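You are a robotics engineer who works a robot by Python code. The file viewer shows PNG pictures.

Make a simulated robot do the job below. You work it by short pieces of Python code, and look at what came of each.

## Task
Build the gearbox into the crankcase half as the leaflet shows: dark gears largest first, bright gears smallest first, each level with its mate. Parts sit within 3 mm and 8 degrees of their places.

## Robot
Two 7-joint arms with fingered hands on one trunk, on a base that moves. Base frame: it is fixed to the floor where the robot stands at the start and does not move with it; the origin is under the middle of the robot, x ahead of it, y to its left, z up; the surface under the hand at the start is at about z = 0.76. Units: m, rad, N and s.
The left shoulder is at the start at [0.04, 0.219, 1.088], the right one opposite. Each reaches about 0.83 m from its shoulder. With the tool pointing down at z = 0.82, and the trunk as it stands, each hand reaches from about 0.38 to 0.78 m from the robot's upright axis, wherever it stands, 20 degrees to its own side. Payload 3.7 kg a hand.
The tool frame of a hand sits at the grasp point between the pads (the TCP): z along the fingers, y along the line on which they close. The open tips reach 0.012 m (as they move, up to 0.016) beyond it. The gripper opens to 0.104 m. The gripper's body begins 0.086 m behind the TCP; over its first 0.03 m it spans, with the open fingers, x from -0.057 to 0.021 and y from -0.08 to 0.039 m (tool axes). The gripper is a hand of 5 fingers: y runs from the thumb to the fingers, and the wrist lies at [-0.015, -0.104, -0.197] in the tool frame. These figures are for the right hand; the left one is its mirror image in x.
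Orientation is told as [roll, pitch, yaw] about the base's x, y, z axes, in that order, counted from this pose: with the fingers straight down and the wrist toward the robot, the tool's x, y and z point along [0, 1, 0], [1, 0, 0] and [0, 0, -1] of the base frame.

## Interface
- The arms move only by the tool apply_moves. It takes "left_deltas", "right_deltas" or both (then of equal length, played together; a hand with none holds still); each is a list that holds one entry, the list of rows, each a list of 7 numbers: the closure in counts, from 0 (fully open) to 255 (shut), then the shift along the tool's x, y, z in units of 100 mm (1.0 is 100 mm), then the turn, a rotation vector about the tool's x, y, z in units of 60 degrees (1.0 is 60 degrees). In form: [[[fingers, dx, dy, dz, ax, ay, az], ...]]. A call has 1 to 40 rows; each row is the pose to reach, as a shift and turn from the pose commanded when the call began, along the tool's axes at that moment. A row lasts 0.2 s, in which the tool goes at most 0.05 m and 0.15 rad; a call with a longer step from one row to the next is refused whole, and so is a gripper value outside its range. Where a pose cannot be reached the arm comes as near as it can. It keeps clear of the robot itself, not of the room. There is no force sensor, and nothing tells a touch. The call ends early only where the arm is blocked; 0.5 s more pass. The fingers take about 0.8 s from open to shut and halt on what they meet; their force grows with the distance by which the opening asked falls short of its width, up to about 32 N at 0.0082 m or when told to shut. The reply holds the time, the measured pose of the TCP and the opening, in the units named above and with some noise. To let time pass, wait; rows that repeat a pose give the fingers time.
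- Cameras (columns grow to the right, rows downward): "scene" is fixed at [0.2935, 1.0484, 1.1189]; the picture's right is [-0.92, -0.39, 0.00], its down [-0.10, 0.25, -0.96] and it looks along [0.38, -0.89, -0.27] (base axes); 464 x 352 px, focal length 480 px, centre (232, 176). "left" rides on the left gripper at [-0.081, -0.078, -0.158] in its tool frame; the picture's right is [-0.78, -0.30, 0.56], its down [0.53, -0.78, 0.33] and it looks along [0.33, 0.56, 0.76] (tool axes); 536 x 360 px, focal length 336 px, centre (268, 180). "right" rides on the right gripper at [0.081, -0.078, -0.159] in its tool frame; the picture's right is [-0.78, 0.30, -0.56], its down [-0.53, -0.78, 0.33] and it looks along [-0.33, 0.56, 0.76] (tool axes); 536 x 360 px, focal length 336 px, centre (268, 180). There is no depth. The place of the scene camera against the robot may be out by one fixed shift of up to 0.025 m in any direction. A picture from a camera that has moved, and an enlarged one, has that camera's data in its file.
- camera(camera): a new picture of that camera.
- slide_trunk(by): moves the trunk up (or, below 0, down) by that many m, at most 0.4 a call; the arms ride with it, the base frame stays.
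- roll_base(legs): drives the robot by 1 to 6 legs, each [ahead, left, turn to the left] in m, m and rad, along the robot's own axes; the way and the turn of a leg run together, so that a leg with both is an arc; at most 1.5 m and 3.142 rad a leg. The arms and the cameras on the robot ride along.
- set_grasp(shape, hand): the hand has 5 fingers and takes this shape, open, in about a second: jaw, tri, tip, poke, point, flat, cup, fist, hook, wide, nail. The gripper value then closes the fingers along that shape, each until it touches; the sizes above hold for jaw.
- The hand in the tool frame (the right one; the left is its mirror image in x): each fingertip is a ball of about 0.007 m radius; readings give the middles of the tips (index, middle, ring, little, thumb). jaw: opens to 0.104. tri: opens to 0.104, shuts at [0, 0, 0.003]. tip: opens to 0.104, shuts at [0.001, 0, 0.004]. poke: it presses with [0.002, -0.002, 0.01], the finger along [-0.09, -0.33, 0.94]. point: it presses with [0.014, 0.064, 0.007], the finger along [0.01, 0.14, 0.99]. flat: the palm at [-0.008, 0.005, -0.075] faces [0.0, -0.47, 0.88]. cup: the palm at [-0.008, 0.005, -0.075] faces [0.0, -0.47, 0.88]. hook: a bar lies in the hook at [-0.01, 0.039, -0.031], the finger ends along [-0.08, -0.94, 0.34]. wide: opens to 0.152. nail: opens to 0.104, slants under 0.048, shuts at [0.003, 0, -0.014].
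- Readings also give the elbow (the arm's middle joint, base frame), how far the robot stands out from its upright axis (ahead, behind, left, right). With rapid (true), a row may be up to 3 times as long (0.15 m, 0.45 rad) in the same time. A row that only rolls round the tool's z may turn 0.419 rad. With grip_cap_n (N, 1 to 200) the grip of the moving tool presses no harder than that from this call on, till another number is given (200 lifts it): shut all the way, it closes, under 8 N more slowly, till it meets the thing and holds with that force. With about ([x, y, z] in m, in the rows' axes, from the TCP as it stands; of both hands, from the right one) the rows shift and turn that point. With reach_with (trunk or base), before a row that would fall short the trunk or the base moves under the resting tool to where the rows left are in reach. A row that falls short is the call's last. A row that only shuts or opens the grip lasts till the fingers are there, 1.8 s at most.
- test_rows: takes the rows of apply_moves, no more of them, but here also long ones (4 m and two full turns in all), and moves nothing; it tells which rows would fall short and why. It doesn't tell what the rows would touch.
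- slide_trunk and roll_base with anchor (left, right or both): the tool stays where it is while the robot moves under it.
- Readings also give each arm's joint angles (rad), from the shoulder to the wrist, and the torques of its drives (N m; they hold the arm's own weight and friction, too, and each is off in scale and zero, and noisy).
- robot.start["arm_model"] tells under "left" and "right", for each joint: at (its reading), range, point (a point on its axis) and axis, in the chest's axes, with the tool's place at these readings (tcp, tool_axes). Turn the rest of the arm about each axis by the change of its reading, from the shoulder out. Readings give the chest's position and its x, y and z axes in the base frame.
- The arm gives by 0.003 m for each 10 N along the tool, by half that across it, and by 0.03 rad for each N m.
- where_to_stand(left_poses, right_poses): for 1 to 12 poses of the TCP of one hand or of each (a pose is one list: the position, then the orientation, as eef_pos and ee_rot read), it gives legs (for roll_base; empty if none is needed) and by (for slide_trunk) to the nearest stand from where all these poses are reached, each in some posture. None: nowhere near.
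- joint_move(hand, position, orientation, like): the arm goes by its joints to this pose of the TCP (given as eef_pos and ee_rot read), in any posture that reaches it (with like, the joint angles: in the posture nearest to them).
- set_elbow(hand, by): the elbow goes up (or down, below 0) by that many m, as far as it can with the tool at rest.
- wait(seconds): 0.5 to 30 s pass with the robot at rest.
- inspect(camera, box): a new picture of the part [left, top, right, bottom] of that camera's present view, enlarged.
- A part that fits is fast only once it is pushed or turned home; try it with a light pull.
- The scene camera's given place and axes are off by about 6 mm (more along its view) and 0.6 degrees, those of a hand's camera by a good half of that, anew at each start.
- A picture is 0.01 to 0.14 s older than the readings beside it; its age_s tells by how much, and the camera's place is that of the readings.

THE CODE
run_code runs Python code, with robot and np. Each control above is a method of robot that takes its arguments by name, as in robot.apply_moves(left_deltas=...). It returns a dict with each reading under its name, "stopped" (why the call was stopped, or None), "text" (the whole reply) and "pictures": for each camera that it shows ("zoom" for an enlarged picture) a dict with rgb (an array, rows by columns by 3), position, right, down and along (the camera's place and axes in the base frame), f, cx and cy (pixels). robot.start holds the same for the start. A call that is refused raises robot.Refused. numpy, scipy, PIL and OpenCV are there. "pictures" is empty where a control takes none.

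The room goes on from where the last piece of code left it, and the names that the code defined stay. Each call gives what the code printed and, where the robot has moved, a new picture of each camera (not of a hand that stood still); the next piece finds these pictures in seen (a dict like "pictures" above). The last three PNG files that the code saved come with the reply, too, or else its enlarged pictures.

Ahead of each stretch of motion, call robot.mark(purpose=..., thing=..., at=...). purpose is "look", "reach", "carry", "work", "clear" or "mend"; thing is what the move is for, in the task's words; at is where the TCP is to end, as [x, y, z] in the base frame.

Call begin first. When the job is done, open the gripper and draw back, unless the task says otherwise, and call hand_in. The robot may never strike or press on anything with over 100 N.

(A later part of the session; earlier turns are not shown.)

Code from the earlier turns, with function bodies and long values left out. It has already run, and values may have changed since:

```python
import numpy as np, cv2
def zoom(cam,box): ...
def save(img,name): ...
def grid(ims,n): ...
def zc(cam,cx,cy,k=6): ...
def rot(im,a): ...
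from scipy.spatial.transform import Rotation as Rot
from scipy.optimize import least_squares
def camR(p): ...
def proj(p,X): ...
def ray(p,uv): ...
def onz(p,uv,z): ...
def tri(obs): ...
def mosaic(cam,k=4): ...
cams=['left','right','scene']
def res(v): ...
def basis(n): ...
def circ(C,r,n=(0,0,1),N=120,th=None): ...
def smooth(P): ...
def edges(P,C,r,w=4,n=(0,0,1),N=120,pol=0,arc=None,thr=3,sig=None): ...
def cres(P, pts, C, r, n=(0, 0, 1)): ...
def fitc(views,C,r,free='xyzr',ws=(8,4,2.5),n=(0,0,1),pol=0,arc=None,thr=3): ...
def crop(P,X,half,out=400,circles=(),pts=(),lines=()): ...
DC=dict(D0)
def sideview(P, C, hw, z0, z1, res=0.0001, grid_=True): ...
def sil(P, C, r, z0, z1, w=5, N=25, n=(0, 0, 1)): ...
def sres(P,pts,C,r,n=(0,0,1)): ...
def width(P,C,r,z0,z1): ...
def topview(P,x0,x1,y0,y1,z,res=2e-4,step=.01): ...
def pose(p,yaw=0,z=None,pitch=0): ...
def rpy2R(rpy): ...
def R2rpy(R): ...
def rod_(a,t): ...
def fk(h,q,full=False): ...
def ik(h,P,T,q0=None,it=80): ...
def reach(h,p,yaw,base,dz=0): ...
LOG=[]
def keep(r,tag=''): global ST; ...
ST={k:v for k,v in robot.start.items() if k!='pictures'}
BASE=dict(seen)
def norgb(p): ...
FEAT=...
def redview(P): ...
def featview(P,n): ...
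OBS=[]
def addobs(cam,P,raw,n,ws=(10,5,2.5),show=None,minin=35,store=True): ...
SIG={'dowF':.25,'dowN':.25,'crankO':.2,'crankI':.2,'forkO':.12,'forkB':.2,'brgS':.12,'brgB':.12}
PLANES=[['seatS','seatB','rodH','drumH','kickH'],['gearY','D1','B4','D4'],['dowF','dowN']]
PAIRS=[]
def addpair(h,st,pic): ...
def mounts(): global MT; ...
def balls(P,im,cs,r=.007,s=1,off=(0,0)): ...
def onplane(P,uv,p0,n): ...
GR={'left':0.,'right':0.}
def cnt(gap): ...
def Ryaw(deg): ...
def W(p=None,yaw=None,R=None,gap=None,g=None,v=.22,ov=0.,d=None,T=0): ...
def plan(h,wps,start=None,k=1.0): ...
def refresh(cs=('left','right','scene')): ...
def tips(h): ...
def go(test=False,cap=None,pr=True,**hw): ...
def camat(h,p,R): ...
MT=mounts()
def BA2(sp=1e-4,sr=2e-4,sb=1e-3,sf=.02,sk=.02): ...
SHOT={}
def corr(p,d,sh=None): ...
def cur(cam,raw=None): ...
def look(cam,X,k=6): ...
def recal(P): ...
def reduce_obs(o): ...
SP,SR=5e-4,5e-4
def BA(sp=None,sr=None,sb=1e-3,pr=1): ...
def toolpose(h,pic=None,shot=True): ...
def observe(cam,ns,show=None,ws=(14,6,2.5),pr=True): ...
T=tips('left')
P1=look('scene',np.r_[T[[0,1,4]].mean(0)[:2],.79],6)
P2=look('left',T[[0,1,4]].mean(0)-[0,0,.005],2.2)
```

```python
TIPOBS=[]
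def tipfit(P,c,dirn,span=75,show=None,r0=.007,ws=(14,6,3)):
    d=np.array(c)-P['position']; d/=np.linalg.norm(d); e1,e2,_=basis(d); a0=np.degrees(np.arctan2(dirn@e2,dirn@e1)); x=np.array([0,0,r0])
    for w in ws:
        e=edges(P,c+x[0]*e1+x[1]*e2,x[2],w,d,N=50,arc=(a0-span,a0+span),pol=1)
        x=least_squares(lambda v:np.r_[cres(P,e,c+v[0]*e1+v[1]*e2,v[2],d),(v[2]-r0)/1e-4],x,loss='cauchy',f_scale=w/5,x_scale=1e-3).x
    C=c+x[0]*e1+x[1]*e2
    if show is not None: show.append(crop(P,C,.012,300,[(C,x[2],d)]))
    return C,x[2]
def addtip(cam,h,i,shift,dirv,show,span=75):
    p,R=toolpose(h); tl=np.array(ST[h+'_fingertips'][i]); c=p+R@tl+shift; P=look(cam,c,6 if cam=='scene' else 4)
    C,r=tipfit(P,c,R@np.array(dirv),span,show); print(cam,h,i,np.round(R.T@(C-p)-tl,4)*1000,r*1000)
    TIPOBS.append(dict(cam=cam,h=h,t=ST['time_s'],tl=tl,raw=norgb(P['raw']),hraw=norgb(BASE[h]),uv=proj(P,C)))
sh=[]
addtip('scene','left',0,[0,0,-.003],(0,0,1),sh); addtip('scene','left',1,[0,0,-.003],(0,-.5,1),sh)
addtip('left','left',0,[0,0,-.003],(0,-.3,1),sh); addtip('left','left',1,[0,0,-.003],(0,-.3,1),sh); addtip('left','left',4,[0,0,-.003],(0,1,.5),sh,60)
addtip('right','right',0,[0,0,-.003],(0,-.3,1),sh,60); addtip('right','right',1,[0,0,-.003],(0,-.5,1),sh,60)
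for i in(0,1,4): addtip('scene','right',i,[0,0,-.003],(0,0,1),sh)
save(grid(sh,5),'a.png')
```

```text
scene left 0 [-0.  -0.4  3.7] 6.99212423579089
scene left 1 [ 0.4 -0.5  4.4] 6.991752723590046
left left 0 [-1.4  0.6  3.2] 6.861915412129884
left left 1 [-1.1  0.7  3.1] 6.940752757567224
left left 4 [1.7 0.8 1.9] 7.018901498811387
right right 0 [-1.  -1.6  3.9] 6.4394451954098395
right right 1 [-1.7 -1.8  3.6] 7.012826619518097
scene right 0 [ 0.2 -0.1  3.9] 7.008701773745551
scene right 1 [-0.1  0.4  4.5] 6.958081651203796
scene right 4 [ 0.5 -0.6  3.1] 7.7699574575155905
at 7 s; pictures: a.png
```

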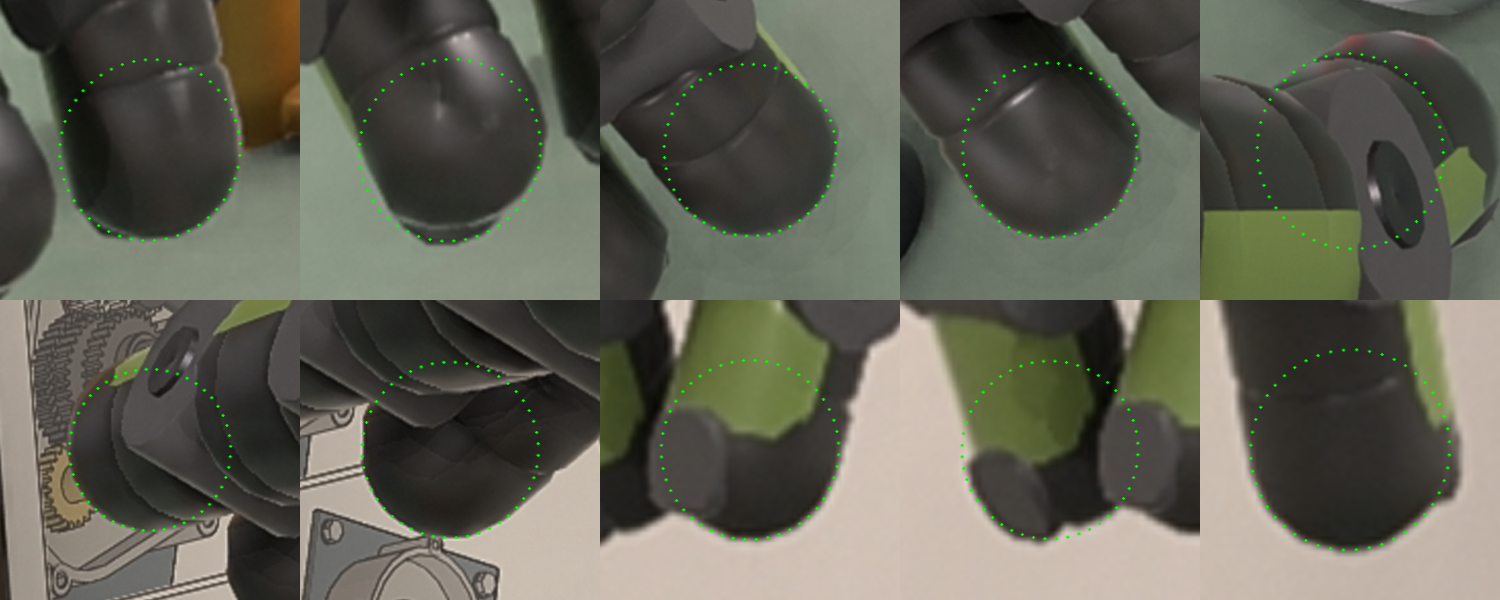

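```python
TIPOBS=[TIPOBS[i] for i in(0,2,3,6,7,9)]
def gn(res,v,nrob,its=6,fs=2.5):
    for it in range(its):
        r=res(v); J=np.empty((len(r),len(v)))
        for j in range(len(v)):
            u=v.copy();u[j]+=1e-7; J[:,j]=(res(u)-r)/1e-7
        w=np.ones(len(r)); 
        dv=np.zeros(len(v))
        for k in range(5):
            A=J.T@(J*w[:,None]); dv=-np.linalg.solve(A,J.T@(w*r)); rr=r+J@dv; w[:nrob]=1/(1+(rr[:nrob]/fs)**2)
        v=v+dv
        if np.abs(dv).max()<2e-5: break
    r=res(v); return v,.5*(w*r*r).sum(),np.sqrt(np.diag(np.linalg.inv(A)))
def BA(sp=None,sr=None,sb=1e-3,pr=1):
    sp=sp or SP; sr=sr or SR
    for o in OBS:
        if 'uv' not in o: reduce_obs(o)
    ns=sorted({o['n'] for o in OBS}); shots=sorted({(o['cam'],o['t']) for o in OBS if o['cam']!='scene'}|{(o['h'],o['t']) for o in TIPOBS})
    ci=np.array([cams.index(o['cam']) for o in OBS]); ni=np.array([ns.index(o['n']) for o in OBS])
    si=np.array([shots.index((o['cam'],o['t'])) if o['cam']!='scene' else len(shots) for o in OBS])
    Pp=np.array([o['raw']['position'] for o in OBS]); RR=np.array([o['R'] for o in OBS]); ff=np.array([o['raw']['f'] for o in OBS])
    m=np.array([(o['uv']-[o['raw']['cx'],o['raw']['cy']])/o['raw']['f'] for o in OBS]); ang=np.array([o['ang'] for o in OBS])
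    t0=np.array([(o['t']==0 and o['cam']!='scene') for o in OBS]); sg=np.array([o.get('sig',SIG.get(o['n'],.05)) for o in OBS])*1e-3
    nf=len(ns);nsx=len(shots); pl=[[ns.index(k) for k in g if k in ns] for g in PLANES]
    TO=TIPOBS; tc=np.array([cams.index(o['cam']) for o in TO]); ts=np.array([shots.index((o['h'],o['t'])) for o in TO]); own=(tc<2)[:,None]
    tq=np.array([MT[o['h']][1].T@(o['tl']-MT[o['h']][0]) for o in TO]); thR=np.array([camR(o['hraw']) for o in TO]); thP=np.array([o['hraw']['position'] for o in TO])
    tR=np.array([camR(o['raw']) for o in TO]); tP=np.array([o['raw']['position'] for o in TO]); tm=np.array([(o['uv']-[o['raw']['cx'],o['raw']['cy']])/o['raw']['f'] for o in TO])
    def un(v): return v[:21].reshape(3,7),v[21:21+4*nf].reshape(-1,4),v[21+4*nf:-3].reshape(-1,6),v[-3:]
    def tf(q,d):
        q=q-d[:,:3]; w=-d[:,3:6]; c1=np.cross(w,q); return q+c1+.5*np.cross(w,c1)
    def core(v):
        D,X,Sh,b=un(v); Sh2=np.vstack([Sh,np.zeros(6)]); d=D[ci,:6]+Sh2[si]; sc=1+D[ci,6]
        Xw=X[ni,:3].copy(); Xw[t0,0]+=b[0]-b[2]*Xw[t0,1]; Xw[t0,1]+=b[1]+b[2]*Xw[t0,0]
        q=tf(np.einsum('nij,ni->nj',RR,Xw-Pp),d); dist=np.linalg.norm(q,axis=1)
        s_=Sh[ts]; Wd=thP+np.einsum('nij,nj->ni',thR,tq+s_[:,:3]+np.cross(s_[:,3:],tq)); q2=tf(np.where(own,tq,np.einsum('nij,ni->nj',tR,Wd-tP)),D[tc])
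        et=(q2[:,:2]/q2[:,2:]*(1+D[tc,6:7])-tm)*q2[:,2:]
        return (q[:,:2]/q[:,2:]*sc[:,None]-m)*q[:,2:],X[ni,3]*sc-ang*dist,dist,et
    def res(v):
        D,X,Sh,b=un(v); e,er,dist,et=core(v); s=np.hypot(sg,0.15*dist/ff)
        r=[(e/s[:,None]).ravel(),er/np.hypot(s,.4*dist/ff),et.ravel()/6e-4,D[:2,:3].ravel()/.0025,D[:2,3:6].ravel()/.005,D[2,:3]/.015,D[2,3:6]/.007,D[:,6]/.012,Sh[:,:3].ravel()/sp,Sh[:,3:].ravel()/sr,b/sb]
        for g in pl:
            if g: z=X[g,2]; r.append((z-z.mean())/5e-5)
        r.append((X[:,:3]-XF).ravel()/.02)
        return np.concatenate(r)
    XF=np.array([FEAT[n][:3] for n in ns])
    v0=np.r_[np.concatenate([DC[c] for c in cams]),np.concatenate([FEAT[n] for n in ns]),np.concatenate([SHOT.get(k,np.zeros(6)) for k in shots]),np.zeros(3)]
    v,cost,sd=gn(res,v0,3*len(OBS)+2*len(TO)); D,X,Sh,b=un(v)
    for i,c in enumerate(cams): DC[c]=D[i].copy()
    for n,x in zip(ns,X): FEAT[n]=x.copy()
    SHOT.update(dict(zip(shots,Sh))); e,er,dist,et=core(v)
    if pr:
        print('cost %.1f n %d'%(cost,len(OBS)),'base',b*1000)
        for i,c in enumerate(cams): print(c,np.round(D[i]*1000,2),'sd',np.round(sd[7*i:7*i+7]*1000,2))
        for k in shots:
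            if pr>1 or k[1]==ST['time_s']: print(k,np.round(SHOT[k]*1000,2))
        if pr>1:
            for n in ns: print(n,np.round(FEAT[n][:3]*1000,2),'dia %.2f'%(2000*FEAT[n][3]))
            print('tips',np.round(et*1000,1).tolist())
        print('rms mm %.3f'%(np.sqrt((e**2).mean())*1000),[(o['cam'],o['n'],o['t'],np.round(x*1000,2)) for o,x in zip(OBS,e) if np.abs(x).max()>2.5e-4])
BA(pr=2); print(toolpose('left'))
```

```text
cost 28.2 n 53 base [0.3256 0.9335 1.0152]
left [ -3.93  -1.54  -3.45  -0.7   -1.54  -1.85 -11.58] sd [0.46 0.55 0.9  1.89 1.39 1.14 2.86]
right [ 2.05 -2.65  3.16 -5.46  1.56  5.74  3.86] sd [0.65 0.75 1.1  1.48 1.63 1.28 2.95]
scene [-7.6   5.63  5.4  -4.21 -1.31 -1.72 -1.18] sd [1.38 0.7  4.32 0.51 1.34 0.67 4.61]
('left', 0) [-0.24 -0.64 -0.2   0.22 -0.09 -0.16]
('left', 3.0) [-0.26  0.56 -0.32 -0.15  0.02  0.3 ]
('left', 7.5) [ 0.59 -0.52  0.64  0.04  0.11 -0.16]
('right', 0) [-0.25  0.48 -0.17 -0.21 -0.04 -0.04]
('right', 3.0) [-0.44  0.44 -0.19 -0.09 -0.3  -0.29]
('right', 7.5) [ 0.83 -0.43  0.37  0.07  0.37  0.4 ]
B4 [ 691.24 -210.24  777.47] dia 13.71
D1 [ 574.16 -130.48  777.46] dia 16.78
D4 [820.   551.14 777.47] dia 17.03
brgB [640.53 566.4  778.02] dia 29.57
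brgS [631.09 496.94 777.97] dia 22.49
crankI [634.08 236.95 791.92] dia 33.76
crankO [634.   236.98 791.94] dia 46.15
dowF [711.55 162.01 807.83] dia 10.18
dowN [567.2  186.1  807.83] dia 10.20
drumH [676.92  93.38 790.4 ] dia 12.10
forkB [703.97 514.68 784.17] dia 10.21
forkO [690.25 404.92 784.09] dia 10.30
gearY [589.06 424.1  777.47] dia 16.08
kickH [615.4   64.89 790.41] dia 14.01
rodH [666.68 128.72 790.39] dia 10.10
seatB [620.28 109.66 790.39] dia 35.01
seatS [624.65 149.47 790.37] dia 28.07
tips [[0.2, -0.3], [-0.4, 0.6], [-0.1, 0.5], [-0.5, -1.9], [0.1, -0.5], [-0.5, 0.3]]
rms mm 0.031 []
(array([0.6301, 0.4965, 0.8064]), array([[ 0.4202,  0.9074,  0.0001],
       [ 0.9074, -0.4202,  0.0006],
       [ 0.0006, -0.0001, -1.    ]]))
at 7 s; pictures: none, as the robot has not moved
```

```python
def azim(P,C): d=P['position']-np.array(C); return np.degrees(np.arctan2(d[1],d[0]))
ims=[]
b=FEAT['brgS'][:3]
for cam in['scene','left']:
    P=look(cam,b-[0,0,.004],6 if cam=='scene' else 4); a=azim(P,b)
    f=fitc([P],np.r_[b[:2],.768],.0138,free='z',ws=(8,4),arc=(a-60,a+60)); print(cam,'bottom',f['C'],f['med'])
    f2=fitc([P],np.r_[b[:2],.778],.0138,free='z',ws=(8,4),arc=(a+120,a+240)); print(cam,'top far',f2['C'],f2['med'])
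    ims.append(crop(P,b-[0,0,.004],.02,450,[(f['C'],f['r']),(f2['C'],f2['r'])]))
g=FEAT['gearY']; P=look('left',g[:3],6); a=azim(P,g[:3]); f=fitc([P],np.r_[g[:2],.768],g[3],free='z',ws=(10,4),arc=(a+130,a+230)); print('gear bore bottom',f['C'],f['med']); ims.append(crop(P,g[:3],.012,450,[(f['C'],f['r'])]))
for n in['seatS','seatB']:
    g=FEAT[n]; P=look('right',g[:3],6); a=azim(P,g[:3]); f=fitc([P],np.r_[g[:2],.7805],g[3],free='z',ws=(10,4),arc=(a+130,a+230)); print(n,'bottom',f['C'],f['med'])
    f2=fitc([P],f['C'],.0062 if n=='seatS' else .0075,free='r',ws=(8,4)); print(f2['r']*2000); ims.append(crop(P,g[:3],.022,450,[(f['C'],f['r']),(f2['C'],f2['r'])]))
save(grid(ims,3),'a.png')
```

```text
scene bottom [0.6311 0.4969 0.768 ] 2.3609613249174393
scene top far [0.6311 0.4969 0.7767] 0.41828102987813787
left bottom [0.6311 0.4969 0.7679] 1.585606548413536
left top far [0.6311 0.4969 0.7782] 0.31734500037059343
gear bore bottom [0.5891 0.4241 0.7684] 0.16912206520699966
seatS bottom [0.6246 0.1495 0.7803] 0.15121021791427747
12.085688716443556
seatB bottom [0.6203 0.1097 0.7804] 0.16691339112609854
15.065119915882406
at 7 s; pictures: a.png
```

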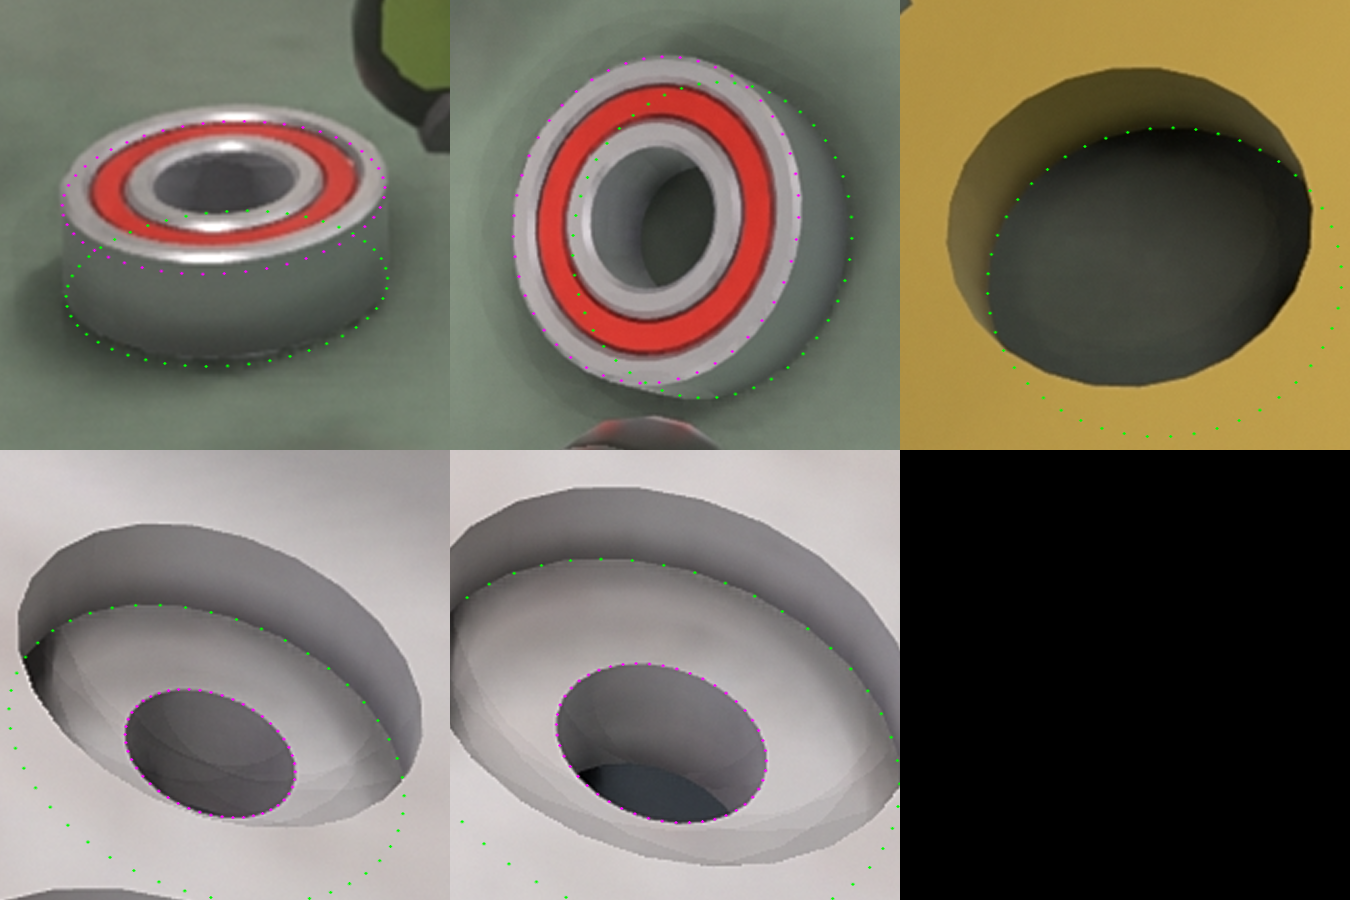

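```python
ZM=FEAT['gearY'][2]-.009
b=FEAT['brgS'][:3]; R=Ryaw(-25); tgt=np.r_[b[:2],ZM+.0128]-R@[-.0003,.0013,0]
robot.mark(purpose='reach',thing='small bearing',at=tgt.tolist())
r=go(left=[W(tgt,R=R,gap=.036,v=.06)])
print(ST['left_fingertips'],ST['left_joint torques'])
observe('left',['gearY','forkO','brgS']); BA(pr=1); print(toolpose('left')[0]*1000,tgt*1000)
T=tips('left'); b=FEAT['brgS'][:3]
P1=look('scene',b,6); P2=look('left',b,3)
save(grid([crop(P,b,.035,700,[(b,FEAT['brgS'][3])]+[(t,.007,t-P['position']) for t in T[[0,1,4]]]) for P in(P1,P2)],2),'a.png')
```

```text
left t 8.7 n 4 at [630.23 498.92 780.83] rpy [ -0.09  -0.02 -24.84] err [ 0.19  1.16 -0.44] [-0.09  0.02  0.16] gap 0.0344 stopped None
[[-0.0092, 0.0244, 0.0038], [0.0082, 0.0252, 0.0038], [0.0253, -0.007, -0.0549], [0.0362, -0.0088, -0.0619], [-0.0001, -0.0262, 0.0024]] [9.29, 9.92, 6.21, 2.95, 0.05, 0.61, 0.03]
left gearY ok [1.41 0.53] dr -0.03 med 0.23 [120]
left forkO ok [1.3  0.53] dr 0.02 med 0.14 [113]
left brgS ok [1.37 0.45] dr -0.13 med 0.13 [120]
cost 31.1 n 56 base [0.3829 0.7884 1.012 ]
left [-3.76 -1.32 -4.01  0.61 -2.08 -1.55 -9.28] sd [0.45 0.52 0.81 1.7  1.34 1.12 2.61]
right [ 2.05 -2.89  3.23 -5.71  1.52  6.34  3.87] sd [0.65 0.72 1.1  1.47 1.62 1.24 2.94]
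scene [-8.67  5.47  4.74 -4.34 -0.53 -1.49 -0.54] sd [1.29 0.69 4.22 0.5  1.29 0.66 4.56]
('left', 8.7) [ 0.6   0.11 -0.53 -0.03  0.12 -0.01]
rms mm 0.030 []
[629.4606 498.6119 780.8453] [630.0407 497.7593 781.2683]
at 9 s; pictures: scene, left, a.png
```

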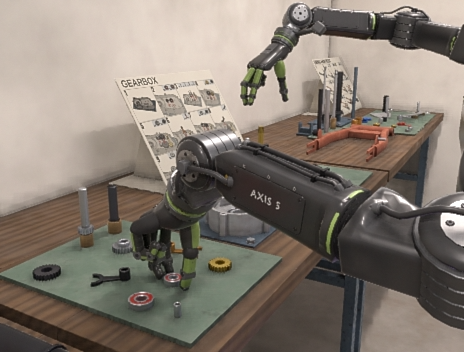

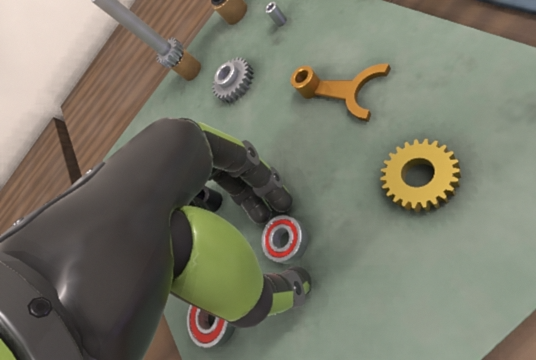

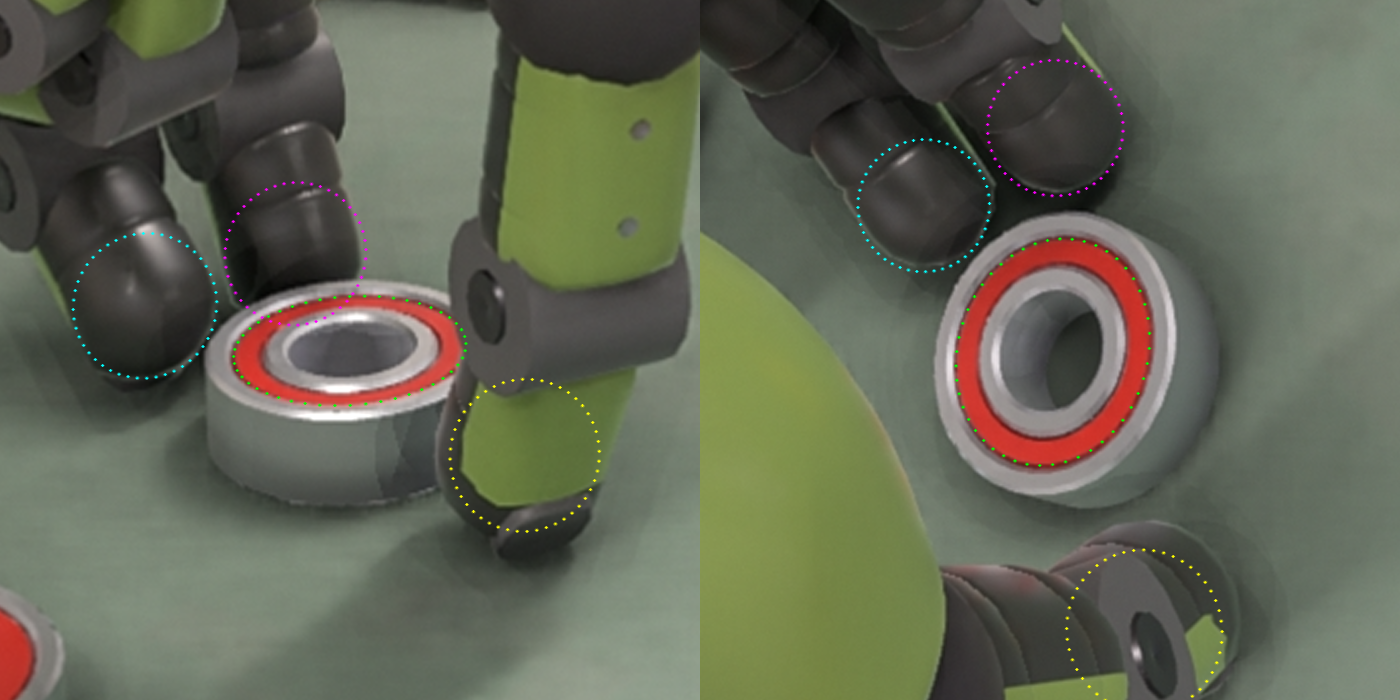

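```python
SP=6e-4
def grip(h,g=255,cap=10):
    r=keep(robot.apply_moves(**{h+'_deltas':[[[float(g),0,0,0,0,0,0]]]},grip_cap_n=cap),'grip'); GR[h]=g; refresh(('left','right')); addpair(h,ST,BASE[h])
    print('t',ST['time_s'],'gap',ST[h+'_finger_gap'],np.array(ST[h+'_fingertips'])[[0,1,4]].tolist(),r['stopped']); return r
Pb0=P2
r=grip('left',255,10)
observe('left',['gearY','forkO']); BA(pr=0); print(toolpose('left')[0]*1000)
b=FEAT['brgS'][:3]
P1=look('scene',b,6); P2=look('left',b,4.5)
f=fitc([redview(P1),redview(P2)],b,FEAT['brgS'][3],free='xyzr',ws=(20,8,3),pol=-1); print(f['C']*1000,f['r']*2000,f['med'],b*1000)
save(grid([crop(P,b,.03,700,[(f['C'],f['r'])]) for P in(P1,P2)],2),'a.png')
```

```text
t 10.0 gap 0.0209 [[-0.0096, 0.0162, 0.0035], [0.0094, 0.0177, 0.0038], [-0.0001, -0.0191, 0.0036]] None
left gearY ok [0.77 0.32] dr -0.01 med 0.20 [120]
left forkO ok [0.71 0.32] dr 0.02 med 0.12 [119]
[629.6786 498.854  780.6052]
[630.5301 498.7485 778.1722] 22.29010283467453 0.16114556662200236 [631.7963 497.2044 778.0476]
at 10 s; pictures: scene, left, a.png
```

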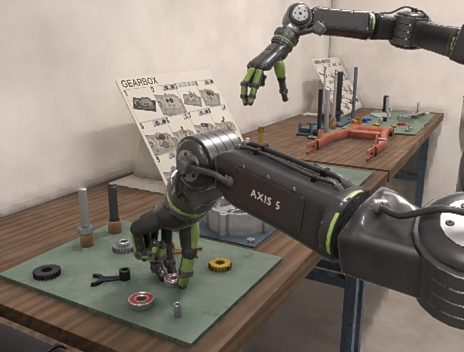

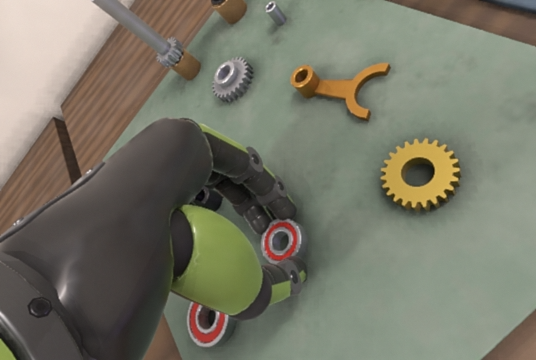

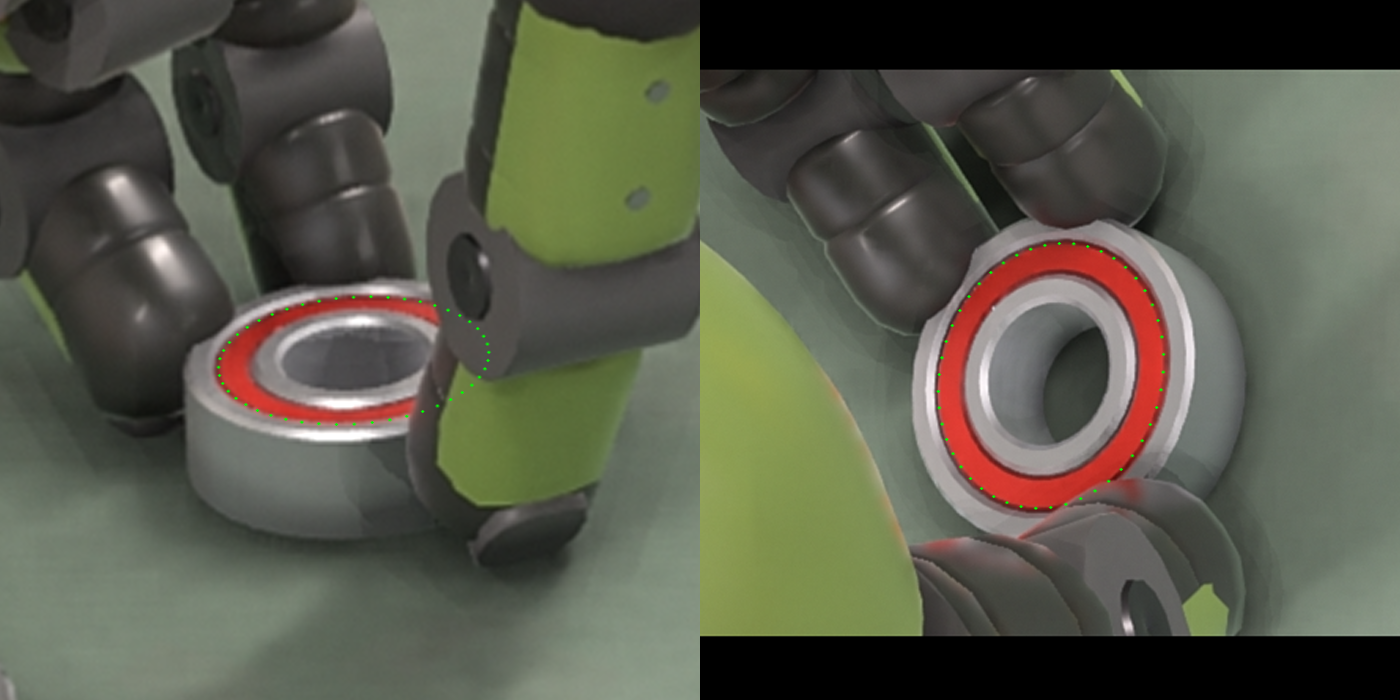

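```python
def tocam(h,X): P=cur(h); return camR(P).T@(np.array(X)-P['position'])
def fromcam(h,q): P=cur(h); return P['position']+camR(P)@q
def totool(h,X): p,R=toolpose(h); return R.T@(np.array(X)-p)
def fromtool(h,q): p,R=toolpose(h); return p+R@q
HELD=totool('left',f['C']); print(HELD*1000); RR=f['r']; Pgrip=P2; Egrip=f['E'][1]
f1=fitc([redview(P2)],f['C'],f['r'],free='xyr',ws=(4,2.5),pol=-1); print(totool('left',f1['C'])*1000,f1['r']*2000); HELD=totool('left',f1['C']); RR=f1['r']
R=Ryaw(-25); S=FEAT['seatS'][:3]; tgt=S+[0,0,.0097+.010]-R@HELD
robot.mark(purpose='carry',thing='small bearing',at=(tgt-[0,0,.011]).tolist())
p=toolpose('left')[0]
r=go(left=[W(p+[0,0,.065],v=.12),W(np.r_[tgt[:2],p[2]+.065],R=R,ov=.5),W(tgt,v=.08,ov=.35)])
```

```text
[0.2642 0.8192 2.432 ]
[0.2618 0.8133 2.432 ] 22.29580689081763
left t 14.3 n 16 at [624.42 148.85 811.64] rpy [  0.05  -0.02 -25.28] err [ 0.27 -1.29 -1.04] [ 0.04 -0.04 -0.28] gap 0.0202 stopped None
at 14 s; pictures: scene, left
```

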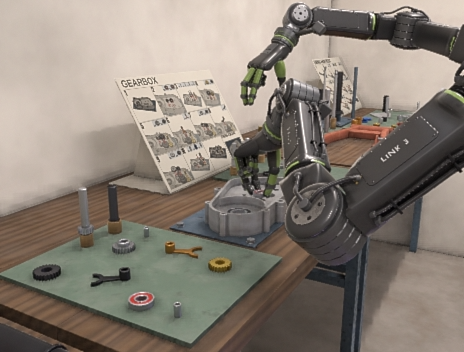

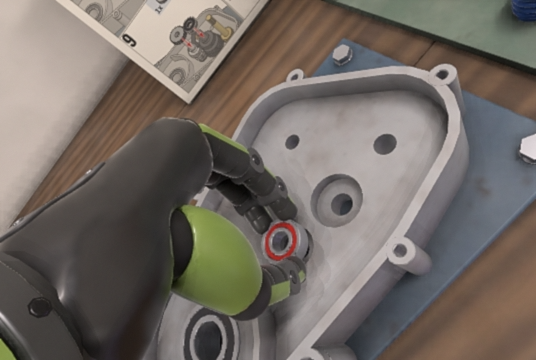

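```python
sh=[]
observe('left',['seatB','drumH','kickH','crankI'],sh,ws=(20,8,3))
observe('right',['seatB','rodH','drumH','kickH'],sh,ws=(20,8,3))
BA(pr=1)
def fit3(views,C,r,n=(0,0,1),ws=(10,4,2.5),pol=0,sr=2e-4,st=.1,sc=None):
    # circle with free tilt
    n=np.array(n,float); v=np.r_[C,n[:2]/n[2],r]; v0=v.copy(); nn=lambda u:np.array([u[3],u[4],1.])
    for w in ws:
        E=[edges(P,v[:3],v[5],w,nn(v),pol=pol) for P in views]
        def f(u):
            e=np.concatenate([cres(P,e,u[:3],u[5],nn(u)) for P,e in zip(views,E) if len(e)]); fs=max(w/6,.35)
            e=np.sign(e)*fs*np.sqrt(np.log1p((e/fs)**2))
            return np.r_[e,(u[5]-r)/sr,(u[3:5]-v0[3:5])/st,(u[:3]-v0[:3])/(sc or 1)]
        v=least_squares(f,v,x_scale=[1e-4]*3+[1e-2]*2+[1e-4]).x
    md=[np.round(np.median(np.abs(cres(P,e,v[:3],v[5],nn(v)))),2) for P,e in zip(views,E) if len(e)]
    return dict(C=v[:3],r=v[5],n=nn(v)/np.linalg.norm(nn(v)),tilt=np.degrees(v[3:5]),med=md)
c=fromtool('left',HELD); print('pred',c*1000,'seat',FEAT['seatS'][:3]*1000)
V=[look('left',c,4.5),look('right',c,6),look('scene',c,6)]
for vs in([0],[0,1],[0,1,2]):
    f=fit3([redview(V[i]) for i in vs],c,RR,pol=-1,sr=1e-5 if len(vs)==1 else 1e-4); print(vs,f['C']*1000,f['r']*2000,f['tilt'],f['med'],totool('left',f['C'])*1000)
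S=FEAT['seatS']
save(grid([crop(P,c-[0,0,.008],.032,600,[(f['C'],f['r'],f['n']),(S[:3],S[3])]) for P in V],3),'a.png'); save(grid(sh,4),'b.png')
```

```text
left seatB ok [ 1.35 -0.29] dr 0.01 med 0.23 [120]
left drumH ok [ 1.36 -0.3 ] dr 0.05 med 0.13 [120]
left kickH ok [ 1.38 -0.26] dr 0.04 med 0.14 [120]
left crankI ok [ 1.29 -0.43] dr 0.11 med 0.21 [71]
right seatB ok [0.47 0.62] dr 0.06 med 0.22 [120]
right rodH ok [0.48 0.64] dr 0.05 med 0.11 [120]
right drumH ok [0.51 0.64] dr 0.04 med 0.10 [120]
right kickH ok [0.5  0.61] dr 0.05 med 0.11 [120]
cost 31.3 n 66 base [0.0562 0.8257 0.9027]
left [-3.62 -1.18 -4.7  -0.09 -2.77 -2.7  -7.99] sd [0.42 0.48 0.76 1.53 1.22 1.01 2.64]
right [ 2.09 -3.02  3.08 -4.61  1.08  5.41  5.1 ] sd [0.59 0.66 0.96 1.36 1.44 1.13 2.63]
scene [-7.64  5.19  3.32 -4.4  -1.94 -1.83  1.33] sd [1.15 0.69 3.99 0.5  1.13 0.64 4.33]
('left', 14.3) [ 0.37  0.54 -0.36 -0.1   0.05 -0.01]
('right', 14.3) [-0.11  0.31 -0.11 -0.13 -0.02  0.05]
rms mm 0.026 []
pred [624.5433 148.9613 809.0788] seat [625.1887 150.0028 790.743 ]
[0] [623.9909 149.0328 809.2369] 22.295812357737727 [ 0.5669 -0.363 ] [np.float64(0.22)] [0.0907 0.2833 2.2737]
[0, 1] [624.1821 149.1135 809.1487] 22.286113720456417 [ 1.45   -0.2296] [np.float64(0.25), np.float64(0.21)] [0.2452 0.4216 2.362 ]
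[0, 1, 2] [624.1305 149.1421 809.0963] 22.390076185816895 [1.1086 0.3631] [np.float64(0.36), np.float64(0.33), np.float64(0.25)] [0.2491 0.3628 2.4144]
at 14 s; pictures: a.png, b.png
```

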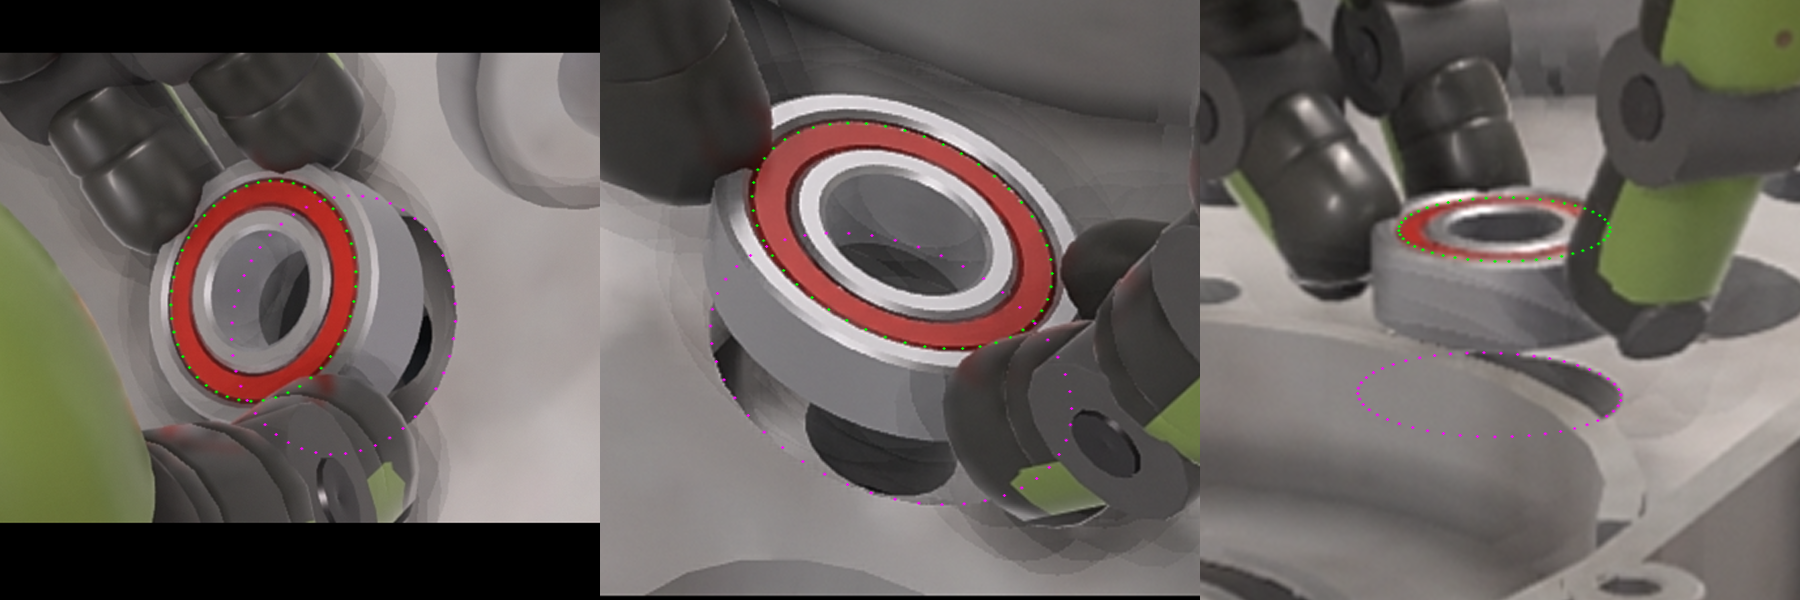

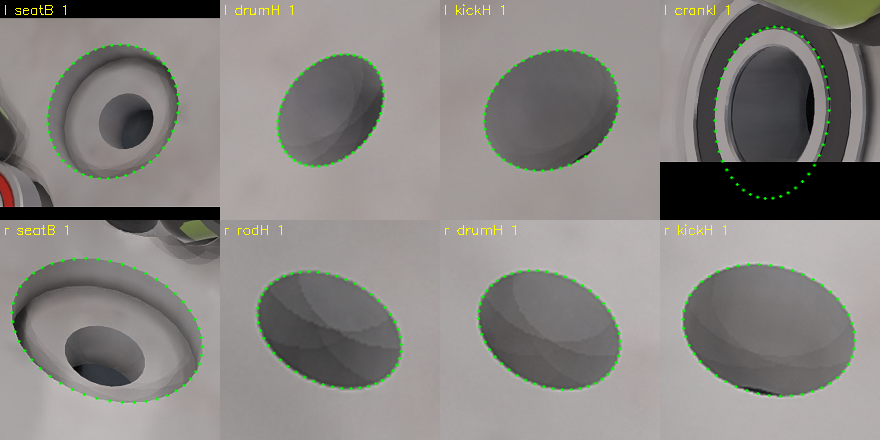

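```python
HELD=totool('left',f['C'])
def brgmeas(seat,feats,rfeats,use=(0,1,2),hand='left',sv=True):
    observe('left',feats,ws=(20,8,3),pr=False); observe('right',rfeats,ws=(20,8,3),pr=False); BA(pr=0)
    c=fromtool(hand,HELD) if HELD is not None else FEAT[seat][:3]; V=[look('left',c,4.5),look('right',c,6),look('scene',c,6)]
    f=fit3([redview(V[i]) for i in use],c,RR,pol=-1,sr=1e-4,ws=(16,6,2.5)); S=FEAT[seat]
    bot=f['C']-f['n']*.0096
    print('top-seat',(f['C']-S[:3])*1000,'bottom-seat',(bot-S[:3])*1000,'tilt',f['tilt'],f['med'],'in hand',totool(hand,f['C'])*1000,'tcp',toolpose(hand)[0]*1000)
    if sv: save(grid([crop(P,c-[0,0,.004],.032,600,[(f['C'],f['r'],f['n']),(S[:3],S[3])]) for P in V],3),'a.png')
    return f,bot
r=go(left=[W(d=[.00122,.00088,-.0075],v=.03)])
f,bot=brgmeas('seatS',['seatB','drumH','kickH'],['seatB','drumH','kickH'])
```

```text
left t 15.2 n 2 at [624.51 150.48 805.91] rpy [ -0.02  -0.08 -25.18] err [-0.41  0.53  1.9 ] [-0.1  -0.03  0.1 ] gap 0.018 stopped None
top-seat [-2.2511  1.2827  9.2526] bottom-seat [ 0.0243  0.2351 -0.0149] tilt [-14.0677   6.4768] [np.float64(0.18), np.float64(0.24), np.float64(0.21)] in hand [ 0.4516 -2.479   5.8137] tcp [624.942  150.02   805.8696]
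at 15 s; pictures: scene, left, a.png
```

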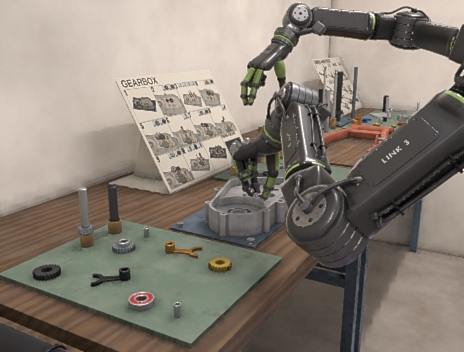

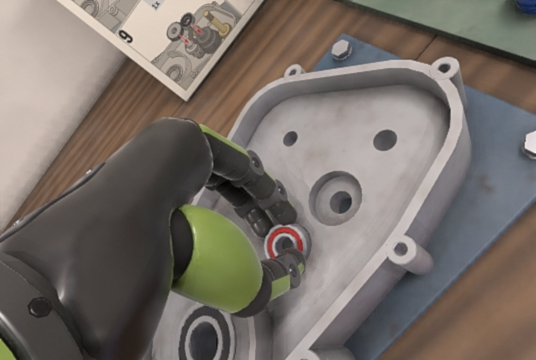

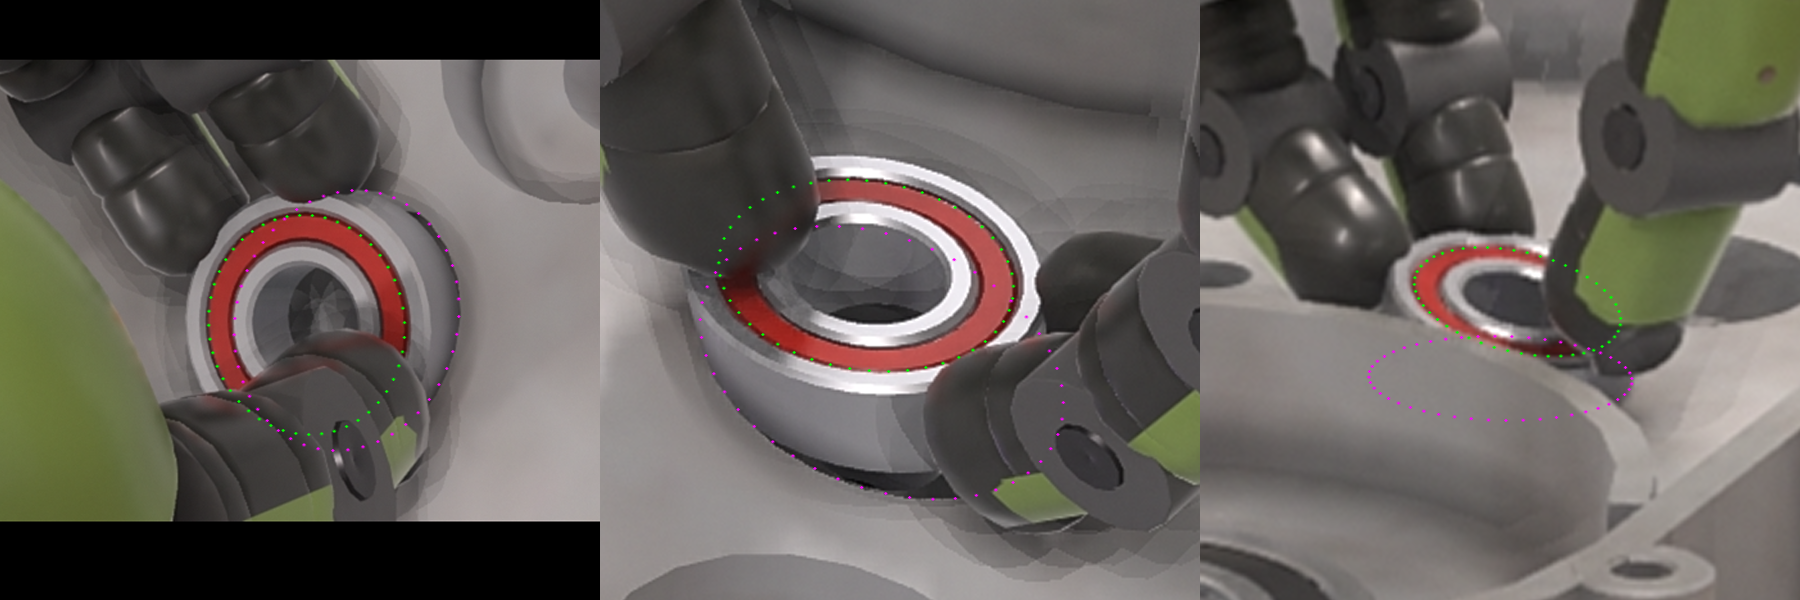

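```python
for tag,st in LOG[-5:]: print(tag,st['time_s'],st['left_joint torques'],st['left_finger_gap'],np.array(st['left_fingertips'])[[0,1,4]].tolist())
robot.mark(purpose='carry',thing='small bearing',at=toolpose('left')[0].tolist())
r=go(left=[W(gap=.036)])
HELD=None
def seatmeas(seat,z0=.005):
    global HELD
    S=FEAT[seat]; V=[look('left',S[:3],4.5),look('right',S[:3],6),look('scene',S[:3],6)]; best=None
    for z in(0,.003,.006,.009):
        try: f=fit3([redview(P) for P in V[:2]],S[:3]+[0,0,z],RR,pol=-1,sr=1e-4,ws=(16,6,2.5))
        except Exception: continue
        if best is None or sum(f['med'])<sum(best['med']): best=f
    f=best; print('top-seat',(f['C']-S[:3])*1000,'tilt',f['tilt'],f['med'])
    save(grid([crop(P,S[:3]+[0,0,.004],.032,600,[(f['C'],f['r'],f['n']),(S[:3],S[3])]) for P in V],3),'a.png'); return f
observe('left',['seatB','drumH','kickH'],pr=False); observe('right',['seatB','drumH','kickH'],pr=False); BA(pr=0); print(toolpose('left')[0]*1000)
f=seatmeas('seatS')
```

```text
move 7.5 [8.85, 10.01, 6.55, 2.89, 0.03, 0.68, 0.07] 0.0457 [[-0.0088, 0.03, 0.0039], [0.0082, 0.0306, 0.0039], [0.0, -0.0304, 0.0035]]
move 8.7 [9.29, 9.92, 6.21, 2.95, 0.05, 0.61, 0.03] 0.0344 [[-0.0092, 0.0244, 0.0038], [0.0082, 0.0252, 0.0038], [-0.0001, -0.0262, 0.0024]]
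grip 10.0 [9.37, 9.66, 6.46, 2.97, 0.04, 0.7, 0.02] 0.0209 [[-0.0096, 0.0162, 0.0035], [0.0094, 0.0177, 0.0038], [-0.0001, -0.0191, 0.0036]]
move 14.3 [13.11, -0.88, 4.74, 3.93, -0.46, 0.62, 0.01] 0.0202 [[-0.0096, 0.0162, 0.0035], [0.0094, 0.0177, 0.0038], [-0.0001, -0.0191, 0.0036]]
move 15.2 [11.53, 0.09, 3.69, 4.09, -0.06, 0.02, 0.01] 0.018 [[-0.0073, 0.0132, 0.0042], [0.0093, 0.0146, 0.0039], [-0.0009, -0.0148, 0.002]]
left t 16.2 n 2 at [623.89 150.76 805.31] rpy [  0.12  -0.   -25.32] err [-1.06  0.74 -0.56] [ 0.16  0.01 -0.13] gap 0.0376 stopped None
[623.7322 150.8066 804.6469]
top-seat [-1.2625  0.9903  5.3553] tilt [-14.9056  12.5681] [np.float64(0.29), np.float64(0.19)]
at 16 s; pictures: scene, left, a.png
```

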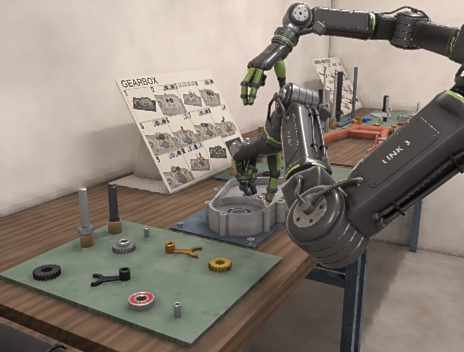

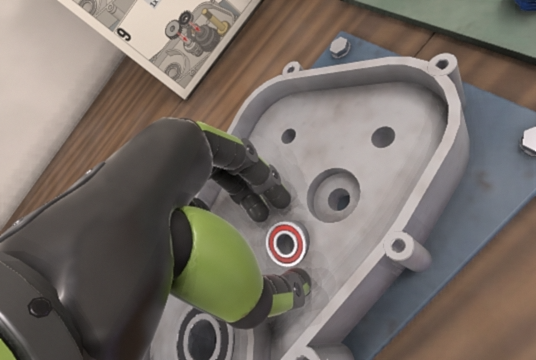

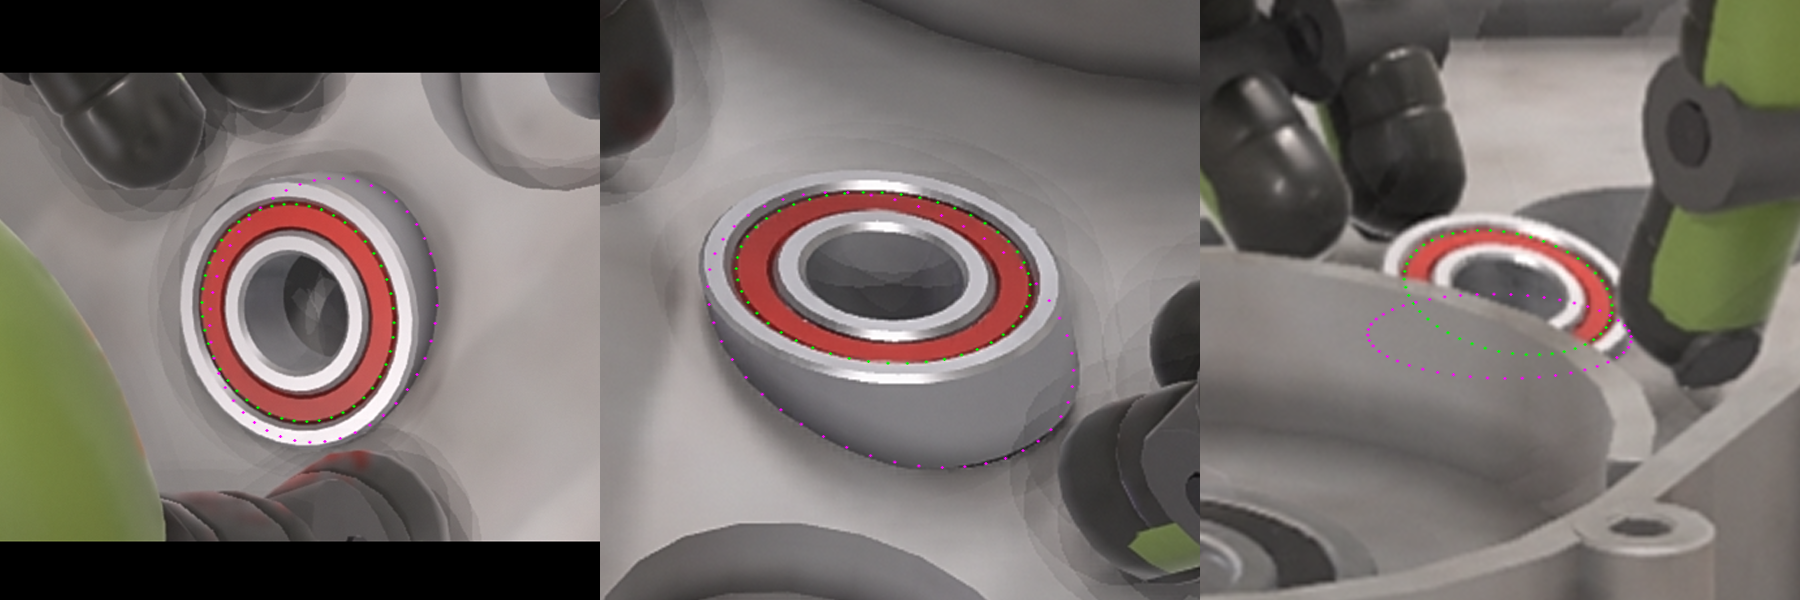

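```python
S=FEAT['seatS'][:3]; R=Ryaw(-30); c=S+R@[0,.002,0]
robot.mark(purpose='mend',thing='small bearing',at=[c[0],c[1],S[2]+.0115])
r=go(left=[W(d=[0,0,.013],v=.06),W(np.r_[c[:2],S[2]+.027],R=R,gap=.004,ov=.3),W(np.r_[c[:2],S[2]+.0125],v=.02)],cap=200)
observe('left',['seatB','drumH','kickH'],pr=False); observe('right',['seatB','drumH','kickH'],pr=False); BA(pr=0); print(toolpose('left')[0]*1000,ST['left_fingertips'],ST['left_joint torques'])
f=seatmeas('seatS')
```

```text
left t 18.5 n 9 at [630.54 149.49 805.67] rpy [  0.12  -0.27 -29.68] err [3.61 0.26 2.31] [-0.04 -0.29  0.32] gap 0.0043 stopped None
[630.2892 148.9044 804.8165] [[-0.0088, 0.0097, 0.0038], [0.0084, 0.0102, 0.0046], [0.0257, -0.0063, -0.0555], [0.0361, -0.008, -0.0614], [-0.0009, -0.0064, 0.0027]] [10.74, 0.3, 2.92, 2.77, 0.22, -0.41, -0.08]
top-seat [-1.2185  0.825   5.1664] tilt [-12.3729  13.0339] [np.float64(0.54), np.float64(0.57)]
at 18 s; pictures: scene, left, a.png
```

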